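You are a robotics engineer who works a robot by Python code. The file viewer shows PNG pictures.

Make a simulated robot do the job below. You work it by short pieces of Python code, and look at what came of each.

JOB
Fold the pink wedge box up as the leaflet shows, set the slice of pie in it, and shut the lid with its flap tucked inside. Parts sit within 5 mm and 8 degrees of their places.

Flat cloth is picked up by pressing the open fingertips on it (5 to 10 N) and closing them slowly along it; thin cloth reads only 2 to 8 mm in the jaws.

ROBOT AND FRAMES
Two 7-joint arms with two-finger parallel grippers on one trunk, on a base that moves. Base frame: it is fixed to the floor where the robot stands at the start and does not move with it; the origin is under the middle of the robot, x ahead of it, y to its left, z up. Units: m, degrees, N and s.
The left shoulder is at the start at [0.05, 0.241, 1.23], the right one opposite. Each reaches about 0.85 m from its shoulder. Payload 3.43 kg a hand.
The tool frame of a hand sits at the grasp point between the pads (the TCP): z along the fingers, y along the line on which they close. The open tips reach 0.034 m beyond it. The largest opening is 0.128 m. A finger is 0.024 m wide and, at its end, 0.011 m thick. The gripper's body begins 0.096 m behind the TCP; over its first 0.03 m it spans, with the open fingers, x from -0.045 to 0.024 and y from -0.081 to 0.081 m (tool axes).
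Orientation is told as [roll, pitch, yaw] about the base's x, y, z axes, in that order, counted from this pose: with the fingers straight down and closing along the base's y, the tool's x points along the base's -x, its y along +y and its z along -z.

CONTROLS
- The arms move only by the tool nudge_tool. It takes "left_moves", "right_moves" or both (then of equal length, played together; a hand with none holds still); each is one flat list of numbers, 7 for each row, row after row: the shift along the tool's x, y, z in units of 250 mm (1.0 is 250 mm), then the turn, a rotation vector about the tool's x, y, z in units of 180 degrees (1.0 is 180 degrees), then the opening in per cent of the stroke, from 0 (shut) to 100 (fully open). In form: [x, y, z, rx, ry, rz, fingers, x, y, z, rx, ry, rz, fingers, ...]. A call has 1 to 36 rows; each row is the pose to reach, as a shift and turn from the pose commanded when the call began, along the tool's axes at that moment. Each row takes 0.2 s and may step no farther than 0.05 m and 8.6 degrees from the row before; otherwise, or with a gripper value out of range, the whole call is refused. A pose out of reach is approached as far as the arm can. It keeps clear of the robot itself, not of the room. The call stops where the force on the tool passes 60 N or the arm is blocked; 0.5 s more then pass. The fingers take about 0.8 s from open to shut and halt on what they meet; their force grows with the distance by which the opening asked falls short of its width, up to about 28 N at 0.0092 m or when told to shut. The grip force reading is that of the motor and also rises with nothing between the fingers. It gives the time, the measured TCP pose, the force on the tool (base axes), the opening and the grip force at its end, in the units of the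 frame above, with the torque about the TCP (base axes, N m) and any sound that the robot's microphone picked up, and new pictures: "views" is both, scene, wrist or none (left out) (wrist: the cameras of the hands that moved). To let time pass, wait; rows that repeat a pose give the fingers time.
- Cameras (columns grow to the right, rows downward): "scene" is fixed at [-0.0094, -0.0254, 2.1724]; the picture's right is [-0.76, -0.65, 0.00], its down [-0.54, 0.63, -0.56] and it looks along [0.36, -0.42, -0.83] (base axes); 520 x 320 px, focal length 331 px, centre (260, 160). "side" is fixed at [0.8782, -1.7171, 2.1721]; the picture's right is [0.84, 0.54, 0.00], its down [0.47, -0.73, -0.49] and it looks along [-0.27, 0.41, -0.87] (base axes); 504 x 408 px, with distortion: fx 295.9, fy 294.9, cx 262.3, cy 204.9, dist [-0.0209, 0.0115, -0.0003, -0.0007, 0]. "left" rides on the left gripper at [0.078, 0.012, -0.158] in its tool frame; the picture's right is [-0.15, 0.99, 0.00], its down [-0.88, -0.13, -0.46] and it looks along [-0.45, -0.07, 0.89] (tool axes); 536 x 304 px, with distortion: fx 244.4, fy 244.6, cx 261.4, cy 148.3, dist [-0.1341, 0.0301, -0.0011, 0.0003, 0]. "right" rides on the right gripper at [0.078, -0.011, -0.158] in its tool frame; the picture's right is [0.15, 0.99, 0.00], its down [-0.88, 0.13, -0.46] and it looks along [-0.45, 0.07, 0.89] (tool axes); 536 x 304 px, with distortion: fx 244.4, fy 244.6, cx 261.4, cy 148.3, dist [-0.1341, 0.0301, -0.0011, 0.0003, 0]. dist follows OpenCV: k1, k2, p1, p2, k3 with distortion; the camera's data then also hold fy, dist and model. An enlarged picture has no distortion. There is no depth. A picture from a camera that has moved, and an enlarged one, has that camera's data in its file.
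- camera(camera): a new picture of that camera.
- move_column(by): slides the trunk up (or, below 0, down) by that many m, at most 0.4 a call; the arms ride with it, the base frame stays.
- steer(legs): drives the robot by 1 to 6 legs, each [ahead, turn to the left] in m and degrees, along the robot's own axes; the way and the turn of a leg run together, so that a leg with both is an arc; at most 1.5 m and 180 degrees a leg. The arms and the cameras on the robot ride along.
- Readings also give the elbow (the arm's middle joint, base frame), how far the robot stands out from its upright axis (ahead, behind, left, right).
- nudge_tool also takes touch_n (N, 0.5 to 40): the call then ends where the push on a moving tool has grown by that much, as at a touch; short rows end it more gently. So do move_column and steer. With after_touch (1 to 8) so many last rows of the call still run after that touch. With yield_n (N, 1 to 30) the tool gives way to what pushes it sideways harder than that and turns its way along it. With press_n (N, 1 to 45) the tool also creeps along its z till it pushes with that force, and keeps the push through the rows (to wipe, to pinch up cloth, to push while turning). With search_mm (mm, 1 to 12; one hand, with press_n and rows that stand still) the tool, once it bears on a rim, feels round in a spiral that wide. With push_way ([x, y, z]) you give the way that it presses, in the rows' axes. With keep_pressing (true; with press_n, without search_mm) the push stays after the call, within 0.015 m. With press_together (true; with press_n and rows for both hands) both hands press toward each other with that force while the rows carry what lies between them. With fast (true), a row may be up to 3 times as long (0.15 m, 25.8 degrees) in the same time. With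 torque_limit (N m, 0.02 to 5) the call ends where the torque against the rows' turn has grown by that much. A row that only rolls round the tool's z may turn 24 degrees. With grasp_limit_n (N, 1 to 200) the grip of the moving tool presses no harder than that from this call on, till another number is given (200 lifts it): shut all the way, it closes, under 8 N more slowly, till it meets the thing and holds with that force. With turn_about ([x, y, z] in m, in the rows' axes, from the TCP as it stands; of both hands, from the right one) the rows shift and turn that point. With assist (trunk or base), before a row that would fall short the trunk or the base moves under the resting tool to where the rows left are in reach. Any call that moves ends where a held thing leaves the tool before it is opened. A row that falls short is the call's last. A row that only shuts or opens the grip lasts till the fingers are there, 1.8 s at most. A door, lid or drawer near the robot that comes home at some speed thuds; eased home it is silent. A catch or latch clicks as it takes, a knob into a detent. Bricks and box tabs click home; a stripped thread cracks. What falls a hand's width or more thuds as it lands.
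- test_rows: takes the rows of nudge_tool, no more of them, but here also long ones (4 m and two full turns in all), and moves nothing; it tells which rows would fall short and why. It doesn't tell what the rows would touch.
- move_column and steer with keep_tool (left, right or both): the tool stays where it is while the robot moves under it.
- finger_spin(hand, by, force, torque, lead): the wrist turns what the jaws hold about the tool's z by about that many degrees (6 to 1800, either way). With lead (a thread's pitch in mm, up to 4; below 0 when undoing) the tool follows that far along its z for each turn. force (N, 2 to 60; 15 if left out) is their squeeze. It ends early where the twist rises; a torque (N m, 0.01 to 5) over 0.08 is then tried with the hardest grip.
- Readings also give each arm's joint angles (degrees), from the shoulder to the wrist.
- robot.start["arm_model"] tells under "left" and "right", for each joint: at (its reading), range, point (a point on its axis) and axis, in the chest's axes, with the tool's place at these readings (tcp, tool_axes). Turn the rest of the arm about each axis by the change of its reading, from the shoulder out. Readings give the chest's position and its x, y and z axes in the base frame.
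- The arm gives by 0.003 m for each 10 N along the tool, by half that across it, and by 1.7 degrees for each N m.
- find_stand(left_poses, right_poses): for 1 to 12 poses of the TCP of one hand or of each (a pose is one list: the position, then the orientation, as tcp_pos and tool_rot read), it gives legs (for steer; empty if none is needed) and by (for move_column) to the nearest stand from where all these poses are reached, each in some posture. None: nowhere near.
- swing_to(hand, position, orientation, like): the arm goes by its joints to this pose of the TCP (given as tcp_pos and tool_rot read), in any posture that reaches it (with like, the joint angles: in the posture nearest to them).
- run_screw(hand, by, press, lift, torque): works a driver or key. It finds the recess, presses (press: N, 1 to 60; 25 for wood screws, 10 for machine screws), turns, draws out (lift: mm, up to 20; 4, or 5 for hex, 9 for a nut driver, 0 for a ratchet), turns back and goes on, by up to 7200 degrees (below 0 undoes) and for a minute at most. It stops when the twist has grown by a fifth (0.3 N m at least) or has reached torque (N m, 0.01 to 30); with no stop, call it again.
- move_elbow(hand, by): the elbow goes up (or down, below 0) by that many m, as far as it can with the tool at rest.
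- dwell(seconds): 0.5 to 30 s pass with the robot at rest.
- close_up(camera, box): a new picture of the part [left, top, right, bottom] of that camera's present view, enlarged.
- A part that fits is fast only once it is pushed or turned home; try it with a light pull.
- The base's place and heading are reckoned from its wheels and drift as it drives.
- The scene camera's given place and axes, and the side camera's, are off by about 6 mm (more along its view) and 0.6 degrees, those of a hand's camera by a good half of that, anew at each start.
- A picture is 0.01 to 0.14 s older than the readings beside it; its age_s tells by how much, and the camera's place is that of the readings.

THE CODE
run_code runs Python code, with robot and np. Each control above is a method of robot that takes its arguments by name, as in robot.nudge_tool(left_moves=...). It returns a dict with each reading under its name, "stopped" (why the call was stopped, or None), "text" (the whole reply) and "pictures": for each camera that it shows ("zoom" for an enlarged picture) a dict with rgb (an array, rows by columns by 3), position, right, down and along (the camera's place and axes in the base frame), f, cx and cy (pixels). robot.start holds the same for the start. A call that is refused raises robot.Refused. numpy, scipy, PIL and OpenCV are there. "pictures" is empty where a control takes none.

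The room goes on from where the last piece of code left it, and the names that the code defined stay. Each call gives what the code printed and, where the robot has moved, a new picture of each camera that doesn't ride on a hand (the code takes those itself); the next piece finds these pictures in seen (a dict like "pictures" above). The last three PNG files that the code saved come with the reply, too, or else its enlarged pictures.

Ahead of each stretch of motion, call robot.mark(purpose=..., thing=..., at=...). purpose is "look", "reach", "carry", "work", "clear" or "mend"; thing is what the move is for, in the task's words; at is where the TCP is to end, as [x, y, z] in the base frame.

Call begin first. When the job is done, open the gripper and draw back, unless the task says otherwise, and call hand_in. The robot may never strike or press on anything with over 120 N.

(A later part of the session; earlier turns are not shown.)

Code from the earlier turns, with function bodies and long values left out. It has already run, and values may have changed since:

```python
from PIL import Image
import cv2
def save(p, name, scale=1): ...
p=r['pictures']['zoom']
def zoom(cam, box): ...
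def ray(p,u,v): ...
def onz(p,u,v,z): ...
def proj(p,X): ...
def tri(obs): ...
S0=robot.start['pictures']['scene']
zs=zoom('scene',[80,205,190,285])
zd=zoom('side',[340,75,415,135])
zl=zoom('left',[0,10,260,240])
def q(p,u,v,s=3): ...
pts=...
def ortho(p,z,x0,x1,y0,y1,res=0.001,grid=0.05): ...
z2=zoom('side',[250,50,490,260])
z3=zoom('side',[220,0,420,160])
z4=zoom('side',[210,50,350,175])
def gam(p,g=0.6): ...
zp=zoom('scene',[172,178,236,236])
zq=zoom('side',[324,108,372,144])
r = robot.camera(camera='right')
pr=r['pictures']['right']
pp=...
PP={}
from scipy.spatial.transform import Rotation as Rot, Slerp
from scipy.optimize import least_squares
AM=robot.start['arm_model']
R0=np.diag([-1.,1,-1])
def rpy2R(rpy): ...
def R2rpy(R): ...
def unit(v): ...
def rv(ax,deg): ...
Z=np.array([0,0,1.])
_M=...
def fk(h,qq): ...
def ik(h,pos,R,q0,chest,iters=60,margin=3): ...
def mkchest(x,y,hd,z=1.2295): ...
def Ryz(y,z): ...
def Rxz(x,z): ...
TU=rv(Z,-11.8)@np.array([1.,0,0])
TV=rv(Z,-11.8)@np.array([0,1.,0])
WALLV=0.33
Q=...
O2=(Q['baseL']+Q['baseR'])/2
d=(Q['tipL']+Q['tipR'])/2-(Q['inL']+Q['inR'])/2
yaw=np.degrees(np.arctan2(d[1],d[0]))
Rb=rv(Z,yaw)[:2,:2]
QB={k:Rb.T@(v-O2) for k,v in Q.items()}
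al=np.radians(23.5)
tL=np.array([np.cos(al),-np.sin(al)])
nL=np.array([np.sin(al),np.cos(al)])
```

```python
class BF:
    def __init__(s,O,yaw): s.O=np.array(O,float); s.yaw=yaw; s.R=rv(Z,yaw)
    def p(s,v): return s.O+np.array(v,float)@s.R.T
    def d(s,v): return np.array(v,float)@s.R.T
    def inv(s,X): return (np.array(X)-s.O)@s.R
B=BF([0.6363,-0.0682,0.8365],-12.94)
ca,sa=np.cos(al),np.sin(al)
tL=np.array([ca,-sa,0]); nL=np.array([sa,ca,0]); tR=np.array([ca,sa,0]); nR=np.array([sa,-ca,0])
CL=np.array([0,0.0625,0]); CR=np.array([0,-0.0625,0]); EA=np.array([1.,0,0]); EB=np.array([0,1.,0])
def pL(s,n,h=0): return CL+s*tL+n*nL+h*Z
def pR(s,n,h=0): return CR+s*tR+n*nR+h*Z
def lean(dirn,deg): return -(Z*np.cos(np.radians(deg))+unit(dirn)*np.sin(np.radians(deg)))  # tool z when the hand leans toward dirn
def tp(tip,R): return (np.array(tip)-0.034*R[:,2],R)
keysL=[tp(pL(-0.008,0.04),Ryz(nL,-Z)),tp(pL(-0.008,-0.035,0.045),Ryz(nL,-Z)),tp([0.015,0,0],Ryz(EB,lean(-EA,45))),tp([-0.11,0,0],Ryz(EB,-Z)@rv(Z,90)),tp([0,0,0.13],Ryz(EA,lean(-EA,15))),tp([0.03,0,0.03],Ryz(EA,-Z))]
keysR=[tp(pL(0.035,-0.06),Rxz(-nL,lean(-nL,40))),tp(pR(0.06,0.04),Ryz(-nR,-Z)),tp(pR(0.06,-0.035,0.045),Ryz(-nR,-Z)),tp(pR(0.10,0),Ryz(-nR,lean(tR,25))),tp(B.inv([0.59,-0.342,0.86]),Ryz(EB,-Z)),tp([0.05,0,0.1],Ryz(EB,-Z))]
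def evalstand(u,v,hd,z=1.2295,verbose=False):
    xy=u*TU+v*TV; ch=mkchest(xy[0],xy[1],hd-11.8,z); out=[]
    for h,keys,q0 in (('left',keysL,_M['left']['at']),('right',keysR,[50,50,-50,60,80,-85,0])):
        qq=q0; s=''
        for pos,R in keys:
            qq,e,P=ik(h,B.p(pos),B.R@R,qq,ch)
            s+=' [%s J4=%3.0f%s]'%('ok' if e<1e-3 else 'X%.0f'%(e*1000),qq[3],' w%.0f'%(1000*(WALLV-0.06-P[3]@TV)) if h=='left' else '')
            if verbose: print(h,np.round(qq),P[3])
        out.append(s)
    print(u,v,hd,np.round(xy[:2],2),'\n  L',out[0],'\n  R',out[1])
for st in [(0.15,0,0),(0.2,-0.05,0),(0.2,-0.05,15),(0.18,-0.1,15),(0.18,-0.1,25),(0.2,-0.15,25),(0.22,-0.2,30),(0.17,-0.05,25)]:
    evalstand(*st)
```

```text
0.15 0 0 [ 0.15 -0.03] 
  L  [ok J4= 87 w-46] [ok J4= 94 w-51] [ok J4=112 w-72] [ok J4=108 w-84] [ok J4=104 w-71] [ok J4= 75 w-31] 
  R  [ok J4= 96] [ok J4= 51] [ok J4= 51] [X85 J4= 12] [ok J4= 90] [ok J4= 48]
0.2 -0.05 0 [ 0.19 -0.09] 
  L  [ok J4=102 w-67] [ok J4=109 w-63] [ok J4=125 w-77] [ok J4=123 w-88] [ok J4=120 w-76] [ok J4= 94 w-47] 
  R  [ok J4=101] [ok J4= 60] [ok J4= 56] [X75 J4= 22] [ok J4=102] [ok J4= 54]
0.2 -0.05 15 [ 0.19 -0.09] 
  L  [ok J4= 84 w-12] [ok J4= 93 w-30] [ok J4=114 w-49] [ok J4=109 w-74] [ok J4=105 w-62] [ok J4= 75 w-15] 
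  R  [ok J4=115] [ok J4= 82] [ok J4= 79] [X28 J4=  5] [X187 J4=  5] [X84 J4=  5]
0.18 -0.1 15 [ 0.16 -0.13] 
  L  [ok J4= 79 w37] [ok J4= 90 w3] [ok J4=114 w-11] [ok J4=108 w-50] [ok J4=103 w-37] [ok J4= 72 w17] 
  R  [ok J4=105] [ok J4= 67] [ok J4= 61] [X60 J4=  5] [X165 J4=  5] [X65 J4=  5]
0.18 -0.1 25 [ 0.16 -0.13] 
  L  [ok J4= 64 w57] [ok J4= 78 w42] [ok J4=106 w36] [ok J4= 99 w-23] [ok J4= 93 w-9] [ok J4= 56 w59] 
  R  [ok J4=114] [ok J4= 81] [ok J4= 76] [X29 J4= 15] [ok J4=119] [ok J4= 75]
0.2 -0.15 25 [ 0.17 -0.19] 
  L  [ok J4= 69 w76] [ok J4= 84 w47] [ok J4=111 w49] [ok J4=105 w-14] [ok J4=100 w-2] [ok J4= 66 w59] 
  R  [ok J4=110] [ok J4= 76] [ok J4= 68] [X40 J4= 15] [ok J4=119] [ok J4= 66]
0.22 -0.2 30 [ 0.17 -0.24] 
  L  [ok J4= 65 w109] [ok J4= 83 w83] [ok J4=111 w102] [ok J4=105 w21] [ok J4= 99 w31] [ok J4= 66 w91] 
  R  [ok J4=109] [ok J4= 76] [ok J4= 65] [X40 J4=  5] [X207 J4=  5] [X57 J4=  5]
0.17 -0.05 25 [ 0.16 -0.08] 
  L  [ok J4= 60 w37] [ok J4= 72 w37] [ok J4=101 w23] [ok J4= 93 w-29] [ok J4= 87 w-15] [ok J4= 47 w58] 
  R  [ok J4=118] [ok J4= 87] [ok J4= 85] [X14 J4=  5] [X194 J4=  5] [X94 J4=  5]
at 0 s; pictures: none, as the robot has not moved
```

```python
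for z in (0.7,0.75,0.8,0.85,0.9):
    print(z,[onz(*q(z4,*uv),z)[:2] for uv in ((620,195),(830,285),(1040,80))])
for z in (0.95,1.0,1.05,1.1):
    print('chest',z,[onz(*q(z3,*uv),z)[:2] for uv in ((640,290),(742,200))])
keysR[3]=tp(pR(0.10,0),Ryz(-nR,lean(tR,10)))
for st in [(0.2,-0.2,30),(0.2,-0.25,30),(0.2,-0.25,38),(0.2,-0.2,40),(0.22,-0.25,35),(0.22,-0.22,40),(0.2,-0.15,40)]:
    evalstand(*st)
evalstand(0.2,-0.2,38,verbose=True)
```

```text
0.7 [array([-0.2148,  0.0191]), array([-0.0182,  0.0163]), array([-0.0039,  0.3326])]
0.75 [array([-0.1777, -0.0398]), array([ 0.0123, -0.0426]), array([0.0261, 0.2629])]
0.8 [array([-0.1405, -0.0988]), array([ 0.0427, -0.1014]), array([0.056 , 0.1933])]
0.85 [array([-0.1034, -0.1578]), array([ 0.0732, -0.1603]), array([0.086 , 0.1237])]
0.9 [array([-0.0663, -0.2167]), array([ 0.1036, -0.2192]), array([0.116 , 0.0541])]
chest 0.95 [array([0.0052, 0.1802]), array([0.0161, 0.3653])]
chest 1.0 [array([0.0409, 0.1025]), array([0.0513, 0.2801])]
chest 1.05 [array([0.0767, 0.0249]), array([0.0866, 0.1949])]
chest 1.1 [array([ 0.1124, -0.0527]), array([0.1219, 0.1097])]
0.2 -0.2 30 [ 0.15 -0.24] 
  L  [ok J4= 57 w117] [ok J4= 77 w102] [ok J4=107 w125] [ok J4=100 w37] [ok J4= 94 w47] [ok J4= 58 w112] 
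  R  [ok J4=106] [ok J4= 71] [ok J4= 61] [X2 J4=  8] [X194 J4=  5] [X45 J4=  5]
0.2 -0.25 30 [ 0.14 -0.29] 
  L  [ok J4= 51 w149] [ok J4= 74 w140] [ok J4=105 w179] [ok J4= 98 w78] [ok J4= 92 w86] [ok J4= 56 w148] 
  R  [ok J4= 97] [ok J4= 57] [ok J4= 40] [X30 J4=  5] [X174 J4=  5] [X37 J4=  5]
0.2 -0.25 38 [ 0.14 -0.29] 
  L  [ok J4= 27 w180] [ok J4= 61 w183] [ok J4= 97 w238] [ok J4= 89 w119] [ok J4= 82 w126] [ok J4= 38 w197] 
  R  [ok J4=105] [ok J4= 70] [ok J4= 58] [X4 J4=  8] [X199 J4=  5] [X38 J4=  5]
0.2 -0.2 40 [ 0.15 -0.24] 
  L  [ok J4= 33 w151] [ok J4= 62 w160] [ok J4= 98 w206] [ok J4= 89 w90] [ok J4= 82 w99] [ok J4= 36 w174] 
  R  [ok J4=115] [ok J4= 85] [ok J4= 76] [ok J4= 49] [ok J4=127] [ok J4= 75]
0.22 -0.25 35 [ 0.16 -0.29] 
  L  [ok J4= 49 w155] [ok J4= 73 w147] [ok J4=105 w192] [ok J4= 98 w85] [ok J4= 92 w92] [ok J4= 55 w154] 
  R  [ok J4=104] [ok J4= 70] [ok J4= 57] [X4 J4=  8] [X201 J4=  5] [X38 J4=  5]
0.22 -0.22 40 [ 0.17 -0.26] 
  L  [ok J4= 43 w152] [ok J4= 68 w155] [ok J4=102 w205] [ok J4= 94 w88] [ok J4= 87 w96] [ok J4= 47 w162] 
  R  [ok J4=114] [ok J4= 84] [ok J4= 75] [ok J4= 48] [ok J4=129] [ok J4= 73]
0.2 -0.15 40 [ 0.17 -0.19] 
  L  [ok J4= 41 w118] [ok J4= 64 w133] [ok J4= 99 w167] [ok J4= 90 w59] [ok J4= 83 w70] [X3 J4= 40 w120] 
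  R  [ok J4=123] [ok J4= 94] [ok J4= 89] [ok J4= 65] [ok J4=132] [ok J4= 87]
left [ 60. -12. -37.  39.  26. -96. -30.] [0.3678 0.0533 1.0938]
left [  52.  -11.  -39.   65.   26. -112.  -19.] [0.3479 0.0458 1.0572]
left [ 15.  -0. -37. 100.   9. -67.   0.] [0.1855 0.0326 0.9345]
left [  48.    8.  -61.   91.   47. -107.  -64.] [0.2946 0.1284 1.0297]
left [  62.   -1.  -54.   85.   47. -105.  -66.] [0.3516 0.1075 1.0934]
left [ 67. -16. -59.  41.  47. -95. -80.] [0.3836 0.0291 1.1227]
right [ 35.  37. -62. 114.  23. -65.  40.] [ 0.5209 -0.5152  1.0214]
right [  50.   23.  -50.   82.   50. -103.   57.] [ 0.561  -0.4241  1.0519]
right [  58.   11.  -51.   74.   49. -107.   61.] [ 0.566  -0.354   1.0776]
right [  63.    8.  -50.   44.   53. -100.   42.] [ 0.5707 -0.3301  1.1015]
right [  20.   54.  -29.  126.   60. -106.   86.] [ 0.4884 -0.6158  1.0589]
right [  67.   13.  -55.   72.   58. -108.   86.] [ 0.5862 -0.3504  1.1217]
0.2 -0.2 38 [ 0.15 -0.24] 
  L  [ok J4= 39 w143] [ok J4= 65 w154] [ok J4=100 w200] [ok J4= 91 w84] [ok J4= 85 w93] [ok J4= 41 w163] 
  R  [ok J4=114] [ok J4= 82] [ok J4= 74] [ok J4= 44] [ok J4=126] [ok J4= 72]
at 0 s; pictures: none, as the robot has not moved
```

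```python
zt=zoom('scene',[205,105,325,215]); 
print('rear post top', tri([(S0,250,119),q(z2,548,683)]))
from scipy.interpolate import PchipInterpolator
ST=dict(robot.start); CMD={}
def meas(h): return np.array(ST[h+'_tcp_pos']), rpy2R(ST[h+'_tool_rot'])
def resync(h):
    p_,R_=meas(h); CMD[h]=(p_,R_,CMD[h][2] if h in CMD else 0.128)
for h in ('left','right'): resync(h)
def chest():
    return np.array(ST['chest position']), rv(Z,ST['robot x, y, heading'][2])
def upd(r,show=True):
    ST.update({k:v for k,v in r.items() if k!='pictures'})
    if show:
        known=('left_','right_','time','trunk','robot x','stands','chest')
        for l in r['text'].split('\n'):
            if not l.startswith(known): print('>>',l)
        for h in ('left','right'):
            p_,R_=meas(h)
            print(h[0],'tip(box mm)',np.round(1000*B.inv(p_+0.034*R_[:,2]),1),'err',np.round(1000*(p_-CMD[h][0]),1),'F(box)',np.round(np.array(ST[h+'_force'])@B.R,1),'M',np.round(np.array(ST[h+'_moment'])@B.R,2),'w',ST[h+'_width'],ST[h+'_finger_force'],'q',np.round(ST[h+'_joint angles']),'elb',np.round(ST[h+'_elbow'],2))
        print('t',ST['time'],'elbow-wall',round(WALLV-0.06-np.array(ST['left_elbow'])@TV,3),'chest z',ST['chest position'][2],'stopped',r['stopped'])
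    return r
def ang(Ra,Rb): return np.degrees(Rot.from_matrix(Ra.T@Rb).magnitude())
def curve(h,wps,step,astep):
    W=[CMD[h]]+list(wps)
    c=np.r_[0,np.cumsum([max(np.linalg.norm(b[0]-a[0])/step,ang(a[1],b[1])/astep,abs(b[2]-a[2])/0.035,1e-3) for a,b in zip(W,W[1:])])]
    qs=[Rot.from_matrix(w[1]).as_quat() for w in W]
    for i in range(1,len(qs)):
        if qs[i]@qs[i-1]<0: qs[i]=-qs[i]
    f=PchipInterpolator(c,np.array([np.r_[w[0],w[2]] for w in W])); sl=Slerp(c,Rot.from_quat(qs))
    def g(s):
        s=min(max(s,0),1)*c[-1]; v=f(s); return v[:3],sl(s).as_matrix(),float(v[3])
    return g,c[-1]
def ease(n):
    if n<4: return np.arange(1,n+1)/n
    w=np.ones(n); w[0]=w[-1]=0.35; w[1]=w[-2]=0.75
    return np.cumsum(w)/w.sum()
def plan(left=None,right=None,step=0.03,astep=7.5):
    cs={h:curve(h,w,step,astep) for h,w in (('left',left),('right',right)) if w}
    c=max(v[1] for v in cs.values()); n=int(np.ceil(c+1.8)) if c>2 else max(1,int(np.ceil(c)))
    return {h:[v[0](s) for s in ease(n)] for h,v in cs.items()}
def rows(h,poses):
    p0,R0_,_=CMD[h]; out=[]
    for p_,R_,w in poses:
        out+=list(R0_.T@(p_-p0)/0.25)+list(Rot.from_matrix(R0_.T@R_).as_rotvec()/np.pi)+[float(np.clip(w/0.128*100,0,100))]
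    return [float(x) for x in out]
def test(pl):
    print(robot.test_rows(**{h+'_moves':rows(h,v[:36]) for h,v in pl.items()})['text'], len(list(pl.values())[0]),'rows')
def run(pl,show=True,**kw):
    n=len(list(pl.values())[0]); i=0
    while i<n:
        part={h:v[i:i+36] for h,v in pl.items()}; i+=36
        r=robot.nudge_tool(**{h+'_moves':rows(h,v) for h,v in part.items()},**kw)
        for h,v in part.items(): CMD[h]=v[-1]
        ST.update({k:v for k,v in r.items() if k!='pictures'})
        if r['stopped'] or 'press_n' in kw or 'yield_n' in kw:
            for h in part: resync(h)
        if r['stopped']: break
    return upd(r,show)
def mark(purpose,thing,at): robot.mark(purpose=purpose,thing=thing,at=[float(x) for x in at])
Lt=(np.array([0.55,0.03,1.09]),rpy2R([0,-40,0]),0.05)
Rt=(np.array([0.42,-0.25,1.10]),rpy2R([0,-30,25]),0.06)
pl=plan(left=[(np.array([0.60,0.085,0.94]),rpy2R([0,-10,0]),0.11),Lt],right=[Rt]); test(pl)
def drive(legs,x=0,y=0,hd=0):
    out=[]
    for d,t in legs:
        for i in range(20):
            hd+=t/40; x+=d/20*np.cos(np.radians(hd)); y+=d/20*np.sin(np.radians(hd)); hd+=t/40; out.append((x,y,hd))
    return np.array(out)
sol=least_squares(lambda v: drive([[0.04,v[0]],[v[1],0],[0.06,25.2-v[0]]])[-1,:2]-[0.157,-0.227],[-60,0.2],x_scale=[100,1]).x
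LEGS=[[0.04,float(sol[0])],[float(sol[1]),0],[0.06,float(25.2-sol[0])]]; print(LEGS)
tr=drive(LEGS)
for nm,pt in (('Ltip',[0.575,0.03]),('knee R',[0.125,-0.18]),('knee L',[0.125,0.18]),('rear',[-0.28,0.15]),('shoulder L',[0.08,0.297])):
    W=np.array([[x,y,0]+rv(Z,hd)@np.r_[pt,0] for x,y,hd in tr]); print(nm,'max u',(W@TU).max().round(3),'v',(W@TV).min().round(3),(W@TV).max().round(3))
for h in pl:
    qq=ST[h+'_joint angles']
    for ps in pl[h]: qq,e,P=ik(h,ps[0],ps[1],qq,chest())
    print(h,np.round(qq),P[3])
```

```text
rear post top (array([ 0.6939, -0.7723,  0.9867]), [0.0012900994965705833, 0.0012900994965706542])
every row is in reach 14 rows
[[0.04, -67.88307078534082], [0.2012364541318301, 0], [0.06, 93.08307078534082]]
Ltip max u 0.753 v -0.642 0.18
knee R max u 0.408 v -0.411 -0.159
knee L max u 0.368 v -0.184 0.197
rear max u 0.115 v -0.239 0.302
shoulder L max u 0.438 v -0.082 0.306
left [  59.    5.  -48.  103.   19. -112.   53.] [0.3228 0.2529 1.0835]
right [-11. 125.  15. 133. 102. -41.  30.] [ 0.1039 -0.4912  1.4047]
at 0 s; pictures: scene, side, 035_zoom.png
```

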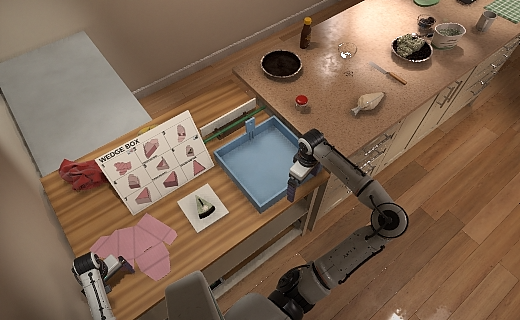

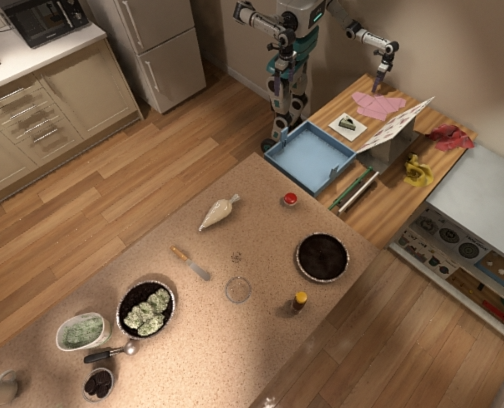

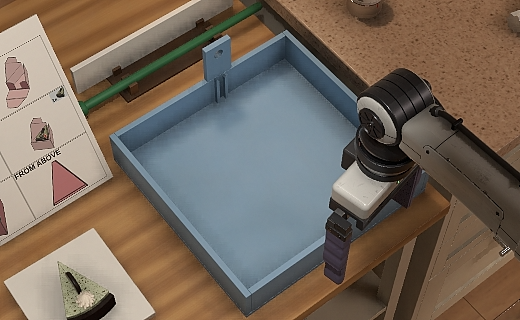

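```python
def predict(pl,ch=None,every=4):
    for h in pl:
        qq=ST[h+'_joint angles']
        for i,ps in enumerate(pl[h]):
            qq,e,P=ik(h,ps[0],ps[1],qq,ch or chest())
            if i%every==every-1 or i==len(pl[h])-1 or e>1e-3: print(h,i,np.round(qq),np.round(P[3],3),'wall %.3f'%(WALLV-0.06-P[3]@TV),'err %.4f'%e)
Lt=(np.array([0.635,-0.01,1.06]),rpy2R([0,-15,-30]),0.05)
pl=plan(left=[(np.array([0.62,0.085,0.94]),rpy2R([0,-3,-5]),0.11),Lt]); test(pl); predict(pl,every=2)
```

```text
every row is in reach 9 rows
left 1 [  63.   -7.  -25.   42.   19. -101.   19.] [0.331 0.198 1.108] wall 0.009 err 0.0000
left 3 [  67.   -8.  -26.   46.   21. -104.   14.] [0.337 0.193 1.124] wall 0.013 err 0.0000
left 5 [  70.  -10.  -26.   47.   23. -104.    8.] [0.341 0.181 1.144] wall 0.023 err 0.0001
left 7 [  74.  -13.  -27.   45.   24. -102.    3.] [0.343 0.164 1.166] wall 0.039 err 0.0001
left 8 [  75.  -14.  -27.   44.   25. -101.    2.] [0.343 0.16  1.171] wall 0.043 err 0.0000
at 0 s; pictures: scene, side
```

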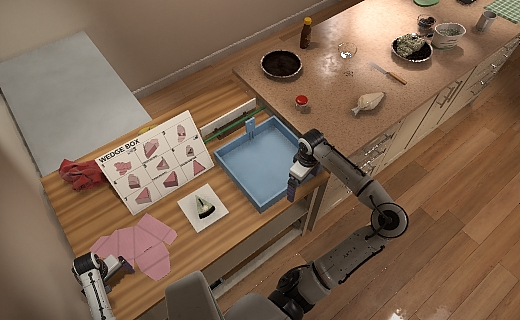

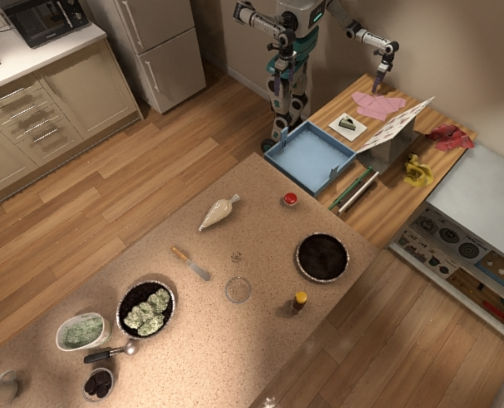

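```python
Lt=(np.array([0.625,-0.01,1.06]),Ryz(rv(Z,-55)@EB,lean(rv(Z,-22)@-EA,14)),0.05)
pl=plan(left=[(np.array([0.618,0.085,0.94]),rpy2R([0,-3,-8]),0.11),Lt]); predict(pl)
mark('reach','pink wedge box',Lt[0])
r=run(pl,views='wrist'); save(r['pictures']['left'],'a.png',2); W1=r['pictures']['left']
```

```text
left 3 [  66.   -7.  -27.   47.   22. -105.    8.] [0.336 0.195 1.121] wall 0.011 err 0.0000
left 7 [  73.  -11.  -31.   49.   27. -105.  -13.] [0.343 0.174 1.158] wall 0.029 err 0.0001
left 9 [  75.  -12.  -32.   47.   28. -103.  -19.] [0.344 0.165 1.168] wall 0.038 err 0.0002
>> left joints allow a turn about the tool's z of: [160.0, -80.0]
l tip(box mm) [-14.1  53.6 190.5] err [1.9 0.3 0. ] F(box) [-0.4 -0.5  0.8] M [-0.02  0.02 -0.03] w 0.0498 0.1 q [  75.  -12.  -32.   48.   27. -104.  -20.] elb [0.35 0.16 1.17]
r tip(box mm) [-258.4 -565.1  293.1] err [0.  0.1 0. ] F(box) [-0.1  0.3  0.8] M [-0.    0.01 -0.01] w 0.128 0.0 q [ 32. 128. -33. 101. 122. -89. -10.] elb [-0.03 -0.49  1.39]
t 2.5 elbow-wall 0.043 chest z 1.2295 stopped None
at 2 s; pictures: scene, side, a.png
```

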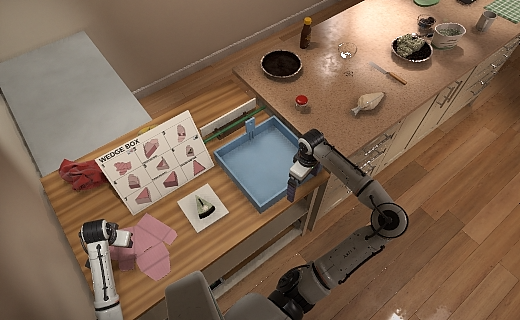

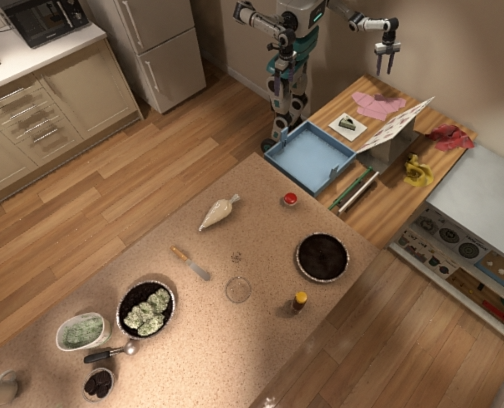

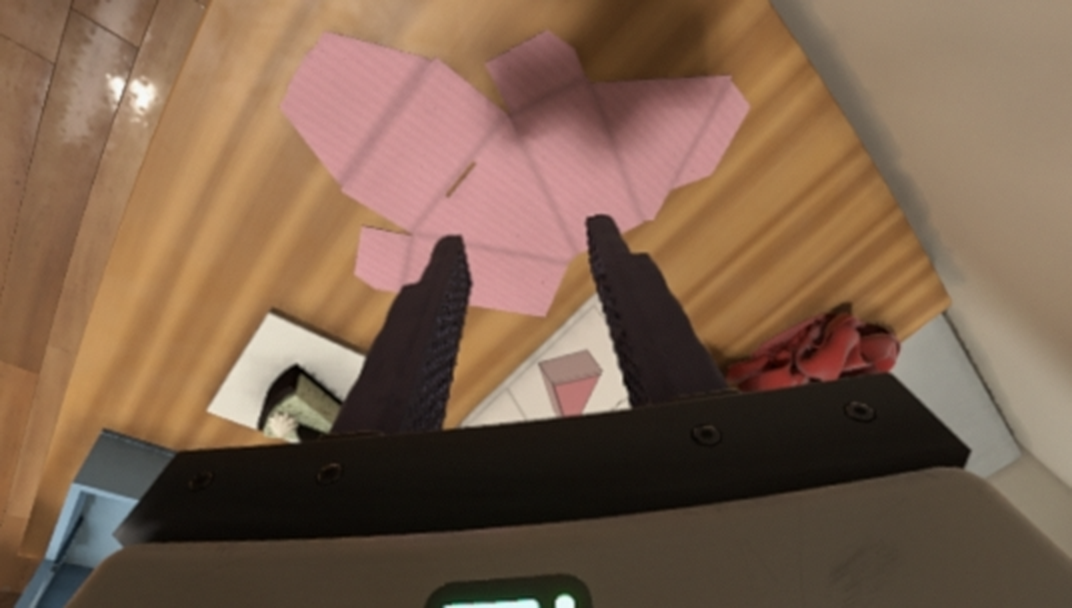

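```python
W1z=zoom('left',[125,5,395,165])
mark('reach','pink wedge box',np.array([0.157,-0.227,0])+rv(Z,25.2)@Lt[0])
r=robot.steer(legs=LEGS); ST.update({k:v for k,v in r.items() if k!='pictures'})
for h in CMD: resync(h)
upd(r); print(ST['robot x, y, heading'],ST['chest position'],ST['chest axes'])
W2=robot.camera(camera='left')['pictures']['left']; save(W2,'a.png',2)
```

```text
>> stops so far: 1
>> stopped in leg 3: the robot was blocked (the scanner: something stands in the base's way); the commanded pose is now the measured one
l tip(box mm) [106.3  72.  190.6] err [0. 0. 0.] F(box) [ 0.5 -0.5 -0.4] M [ 0.04  0.01 -0.01] w 0.0498 0.0 q [  74.  -12.  -32.   48.   27. -104.  -20.] elb [0.43 0.05 1.17]
r tip(box mm) [  88.4 -592.7  293.4] err [0. 0. 0.] F(box) [-0.3  0.5  0.5] M [0.   0.03 0.04] w 0.128 0.1 q [ 32. 128. -33. 101. 122. -89. -10.] elb [ 0.29 -0.7   1.39]
t 15.0 elbow-wall 0.136 chest z 1.2302 stopped stopped in leg 3: the robot was blocked (the scanner: something stands in the base's way); the commanded pose is now the measured one
[0.1548, -0.2259, 19.7] [0.1563, -0.2247, 1.2302] [[0.9405, 0.3398, 0.0], [-0.3398, 0.9405, 0.0], [0.0, 0.0, 1.0]]
at 15 s; pictures: scene, side, a.png
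```

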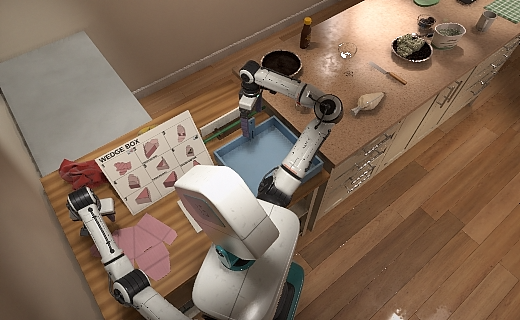

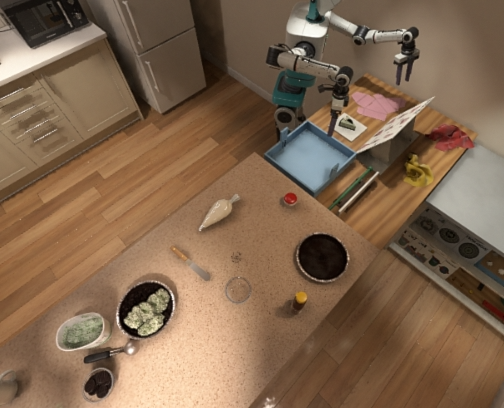

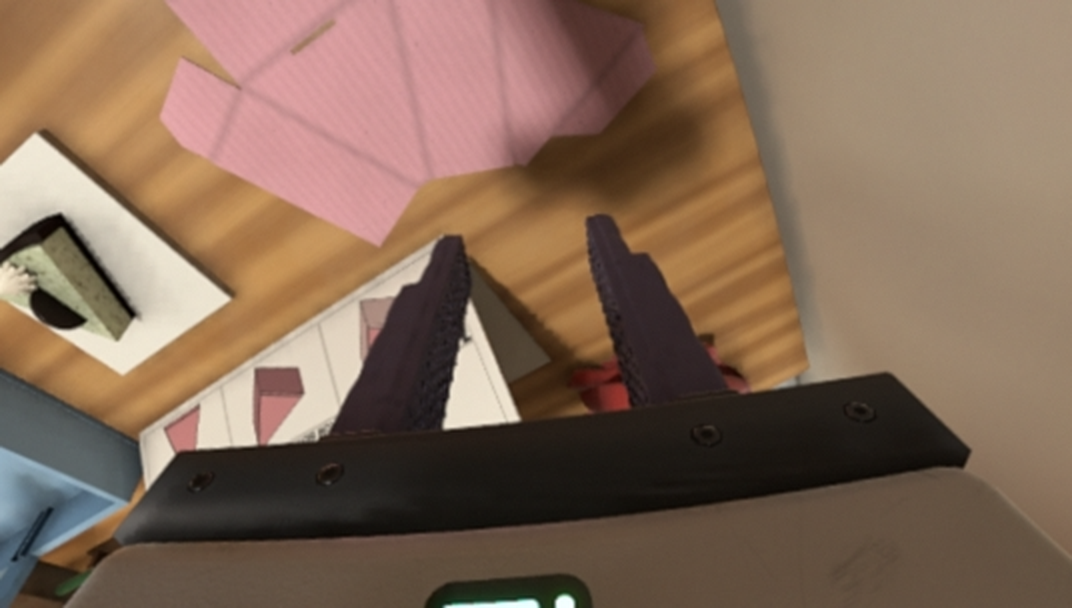

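```python
from scipy.ndimage import map_coordinates, gaussian_filter
def V(a,b,h=0): return np.array([a,b,h],float)
PAN={ # name: (parent, hinge point, hinge axis (positive folds up), polygon)
'base':(None,None,None,[CL,CR,pR(0.1405,0),pL(0.1405,0)]),
'wR':('base',CR,-tR,[pR(0,0),pR(0,0.0635),pR(0.1405,0.0635),pR(0.1405,0)]),
'eR':('wR',CR,-nR,[pR(0,0.001),pR(-0.0415,0.001),pR(-0.0418,0.0487),pR(-0.022,0.0617),pR(0,0.0617)]),
'wL':('base',CL,tL,[pL(0,0),pL(0.1405,0),pL(0.1405,0.0643),pL(0,0.0643)]),
'eL':('wL',CL,nL,[pL(0,0.001),pL(0,0.0617),pL(-0.022,0.0617),pL(-0.0418,0.0487),pL(-0.0415,0.001)]),
'lid':('wL',pL(0,0.0643),tL,[pL(0.006,0.0643),pL(0.138,0.0643),pL(0.1425,0.0744),pL(0.0505,0.1687)]),
'flap':('lid',pL(0.0525,0.1665),unit(pL(0.1218,0.0957)-pL(0.0525,0.1665)),[pL(0.0525,0.1665),pL(0.1218,0.0957),pL(0.1256,0.1349),pL(0.0815,0.1794)]),
'back':('base',V(0,0),EB,[V(0,0.062),V(-0.0665,0.062),V(-0.0665,-0.062),V(0,-0.062)]),
'top':('back',V(-0.0665,0),EB,[V(-0.0665,0.058),V(-0.0705,0.058),V(-0.0705,-0.058),V(-0.0665,-0.058)]),
'in':('top',V(-0.0705,0),EB,[V(-0.0705,0.058),V(-0.1333,0.0312),V(-0.1333,0.016),V(-0.135,0.0145),V(-0.135,-0.0145),V(-0.1333,-0.016),V(-0.1333,-0.0312),V(-0.0705,-0.058)]),
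}
def boxT(A):
    T={}
    for k,(par,hp,ax,poly) in PAN.items():
        if par is None: T[k]=(np.eye(3),np.zeros(3)); continue
        Rp,tp_=T[par]; Ri=rv(ax,A.get(k,0)); T[k]=(Rp@Ri,Rp@(hp-Ri@hp)+tp_)
    return T
def boxpolys(A):
    T=boxT(A); return {k:np.array(PAN[k][3])@T[k][0].T+T[k][1] for k in PAN}
FIN=dict(wR=90,wL=90,eR=113.5,eL=113.5,back=90,top=90,lid=90,flap=90); FIN['in']=90
for k,v in boxpolys(FIN).items(): print(k,np.round(v*1000,1).tolist())
def overlay(p,A,Bf=None,scale=2,name=None,extra=None,only=None):
    Bf=Bf or B
    im=np.array(Image.fromarray(p['rgb']).resize((p['rgb'].shape[1]*scale,p['rgb'].shape[0]*scale),Image.LANCZOS))
    for k,v in boxpolys(A).items():
        if only and k not in only: continue
        X=np.vstack([np.linspace(a,b,6) for a,b in zip(v,np.roll(v,-1,0))])
        uv=(proj(p,Bf.p(X))+0.5)*scale-0.5
        cv2.polylines(im,[np.round(np.clip(uv,-1e4,1e4)*16).astype(np.int32)],True,(0,255,255),1,cv2.LINE_AA,4)
    for X in (extra or []):
        uv=(proj(p,X)+0.5)*scale-0.5
        cv2.polylines(im,[np.round(uv*16).astype(np.int32)],True,(255,255,0),1,cv2.LINE_AA,4)
    if name: Image.fromarray(im).save(name)
    return im
P_=lambda k,i:np.array(PAN[k][3][i])
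OUT=[(P_('wR',1),P_('wR',2)),(P_('wR',2),P_('wR',3)),(P_('wL',1),P_('wL',2)),(P_('lid',2),P_('flap',1)),(P_('flap',1),P_('flap',2)),(P_('flap',2),P_('flap',3)),(P_('flap',3),P_('flap',0)),(P_('lid',3),P_('lid',0)),
(P_('eL',1),P_('eL',2)),(P_('eL',2),P_('eL',3)),(P_('eL',3),P_('eL',4)),(P_('eL',4),(P_('eL',0)+P_('eL',4))/2),((P_('back',0)*2+P_('back',1))/3,P_('back',1)),(P_('in',0),P_('in',1)),(P_('in',1),P_('in',2)),(P_('in',3),P_('in',4)),(P_('in',5),P_('in',6)),(P_('in',6),P_('in',7)),(P_('back',2),(P_('back',3)*2+P_('back',2))/3),((P_('eR',0)+P_('eR',1))/2,P_('eR',1)),(P_('eR',1),P_('eR',2)),(P_('eR',2),P_('eR',3)),(P_('eR',3),P_('eR',4))]
def pinkness(p):
    a=p['rgb'].astype(float); return gaussian_filter((a[...,2]-a[...,1])/(a.sum(-1)+10),0.6), gaussian_filter(a[...,0],0.6)
def edgepts(p,W,rng=12):
    pk,red=pinkness(p); obs=[]
    for ei,(a,b) in enumerate(OUT):
        n=max(2,int(np.linalg.norm(b-a)/0.006)); out=np.cross(unit(b-a),Z)
        for s in np.linspace(0.15,0.85,n):
            X=a+(b-a)*s; u0,u1,u2=proj(p,W(np.array([X,X+0.001*unit(b-a),X+0.001*out])))
            t=unit(u1-u0); nn=np.array([t[1],-t[0]]); nn*=np.sign(nn@(u2-u0))
            ss=np.arange(-rng,rng+0.01,0.25); U=u0+ss[:,None]*nn
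            if U.min()<1 or U[:,0].max()>pk.shape[1]-2 or U[:,1].max()>pk.shape[0]-2: continue
            pr_=map_coordinates(pk,[U[:,1],U[:,0]],order=1); rd=map_coordinates(red,[U[:,1],U[:,0]],order=1)
            g=pr_[:-16]-pr_[16:]; i=int(np.argmax(g))+8
            if g.max()<0.06 or i<12 or i>len(ss)-13 or rd[i-12]<95 or pr_[i+12]>-0.08: continue
            mid=(pr_[i-12]+pr_[i+12])/2; seg=pr_[i-12:i+13]; j=np.argmax(seg<mid)
            if j==0: continue
            f=(seg[j-1]-mid)/(seg[j-1]-seg[j]); obs.append((X,u0+(ss[i-12+j-1]+0.25*f)*nn,nn,ei))
    return obs
def fitflat(p,B0,dof6=False,rngs=(22,10,7)):
    x=np.zeros(6)
    def Wf(x): 
        Rm=Rot.from_rotvec(x[3:]).as_matrix()@B0.R
        return lambda X: B0.O+x[:3]+X@Rm.T
    idx=[0,1,2,3,4,5] if dof6 else [0,1,2,5]
    for rng in rngs:
        obs=edgepts(p,Wf(x),rng); X=np.array([o[0] for o in obs]);U=np.array([o[1] for o in obs]);N=np.array([o[2] for o in obs])
        def res(v):
            y=np.zeros(6); y[idx]=v; return ((proj(p,Wf(y)(X))-U)*N).sum(1)
        s=least_squares(res,x[idx],loss='soft_l1',f_scale=0.5,x_scale=0.001); x[idx]=s.x
    print('n',len(obs),'rms',np.sqrt(np.mean(s.fun**2)).round(2),'O',B0.O+x[:3],'yaw %.2f'%(B0.yaw+np.degrees(x[5])),'tilt',np.degrees(x[3:5]).round(2))
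    return BF(B0.O+x[:3],B0.yaw+np.degrees(x[5])),(p,X,U,N)
W2z=zoom('left',[70,0,340,130])
F=[fitflat(p_,B) for p_ in (zl,W1z,W2z,zs,zd)]
overlay(W1z,{},F[1][0],3,'a.png'); overlay(W2z,{},F[2][0],3,'b.png');
```

```text
base [[0.0, 62.5, 0.0], [0.0, -62.5, 0.0], [128.8, -6.5, 0.0], [128.8, 6.5, 0.0]]
wR [[0.0, -62.5, 0.0], [0.0, -62.5, 63.5], [128.8, -6.5, 63.5], [128.8, -6.5, 0.0]]
eR [[-0.0, -62.5, 1.0], [-0.0, -21.0, 1.0], [0.0, -20.7, 48.7], [0.0, -40.5, 61.7], [-0.0, -62.5, 61.7]]
wL [[0.0, 62.5, 0.0], [128.8, 6.5, 0.0], [128.8, 6.5, 64.3], [0.0, 62.5, 64.3]]
eL [[-0.0, 62.5, 1.0], [-0.0, 62.5, 61.7], [0.0, 40.5, 61.7], [0.0, 20.7, 48.7], [-0.0, 21.0, 1.0]]
lid [[5.5, 60.1, 64.3], [126.6, 7.5, 64.3], [126.7, -3.6, 64.3], [4.7, -53.4, 64.3]]
flap [[7.4, -52.2, 64.3], [99.2, -14.9, 64.3], [75.7, -24.4, 34.2], [17.6, -48.0, 34.6]]
back [[0.0, 62.0, 0.0], [-0.0, 62.0, 66.5], [-0.0, -62.0, 66.5], [0.0, -62.0, 0.0]]
top [[-0.0, 58.0, 66.5], [4.0, 58.0, 66.5], [4.0, -58.0, 66.5], [-0.0, -58.0, 66.5]]
in [[4.0, 58.0, 66.5], [4.0, 31.2, 3.7], [4.0, 16.0, 3.7], [4.0, 14.5, 2.0], [4.0, -14.5, 2.0], [4.0, -16.0, 3.7], [4.0, -31.2, 3.7], [4.0, -58.0, 66.5]]
n 81 rms 0.3 O [ 0.6339 -0.0618  0.8421] yaw -12.91 tilt [0. 0.]
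n 131 rms 0.44 O [ 0.6368 -0.0613  0.8427] yaw -13.32 tilt [0. 0.]
n 82 rms 0.48 O [ 0.6361 -0.0592  0.8419] yaw -13.04 tilt [0. 0.]
n 135 rms 0.45 O [ 0.6297 -0.0694  0.8426] yaw -13.00 tilt [0. 0.]
n 156 rms 0.36 O [ 0.6405 -0.0691  0.8409] yaw -12.91 tilt [0. 0.]
at 15 s; pictures: a.png, b.png
```

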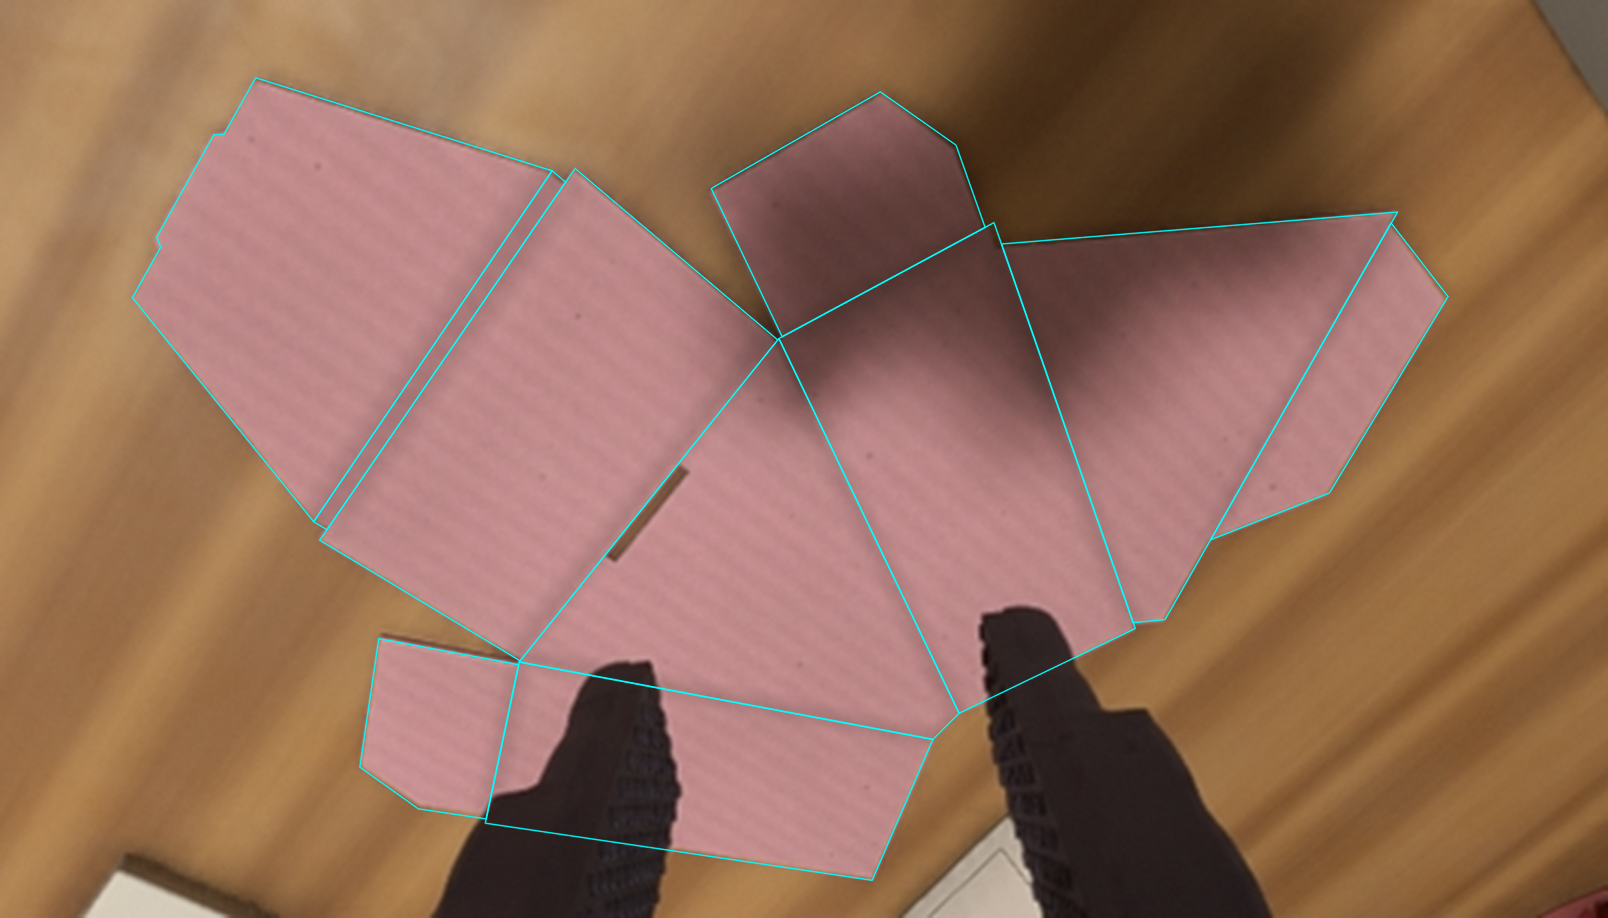

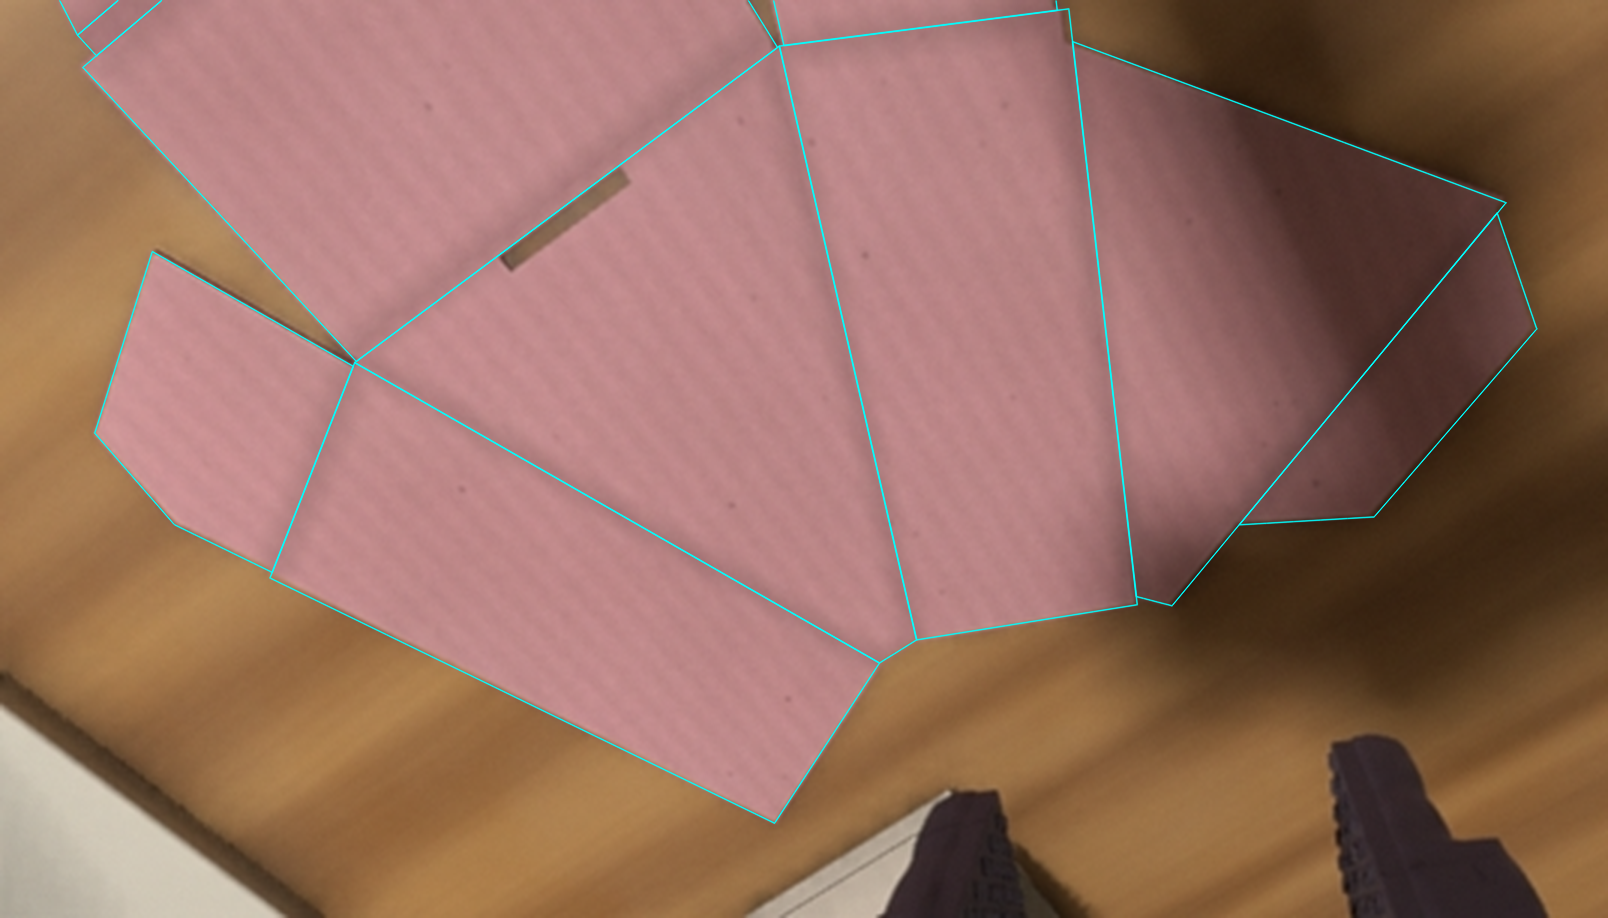

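```python
def fingerlines(pos,R,w):
    out=[]
    for sg in (1,-1):
        out.append(np.array([[0.012,sg*w/2,-0.08],[0.012,sg*w/2,0.034],[-0.012,sg*w/2,0.034],[-0.012,sg*w/2,-0.08]])@R.T+pos)
        out.append(np.array([[0.012,sg*w/2,0],[0.012,sg*w/2,0.034],[0.012,sg*(w/2+0.011),0.034],[0.012,sg*(w/2+0.011),0]])@R.T+pos)
    return out
def FL(h): return fingerlines(*meas(h),ST[h+'_width'])
def bright(p,g=0.6): 
    d=dict(p); d['rgb']=gam(p,g); return d
fl=zoom('left',[160,90,380,220]); overlay(bright(fl),{},None,3,'a.png',FL('left'),only=['none'])
fr=zoom('right',[60,80,460,250]); overlay(bright(fr),{},None,3,'b.png',FL('right'),only=['none'])
overlay(bright(zl),{},None,3,'c.png',fingerlines(np.array(robot.start['left_tcp_pos']),rpy2R(robot.start['left_tool_rot']),0.128),only=['none']);
for h,p_ in (('left',fl),('right',fr)):
    pos,R=meas(h); print(R.T@(p_['position']-pos),R.T@p_['along'],R.T@p_['right'])
```

```text
[ 0.0771  0.0133 -0.1583] [-0.4529 -0.0681  0.8889] [-0.1477  0.9891  0.0007]
[ 0.0769 -0.0113 -0.1586] [-0.4501  0.0665  0.8906] [0.1466 0.9892 0.0002]
at 15 s; pictures: a.png, b.png, c.png
```

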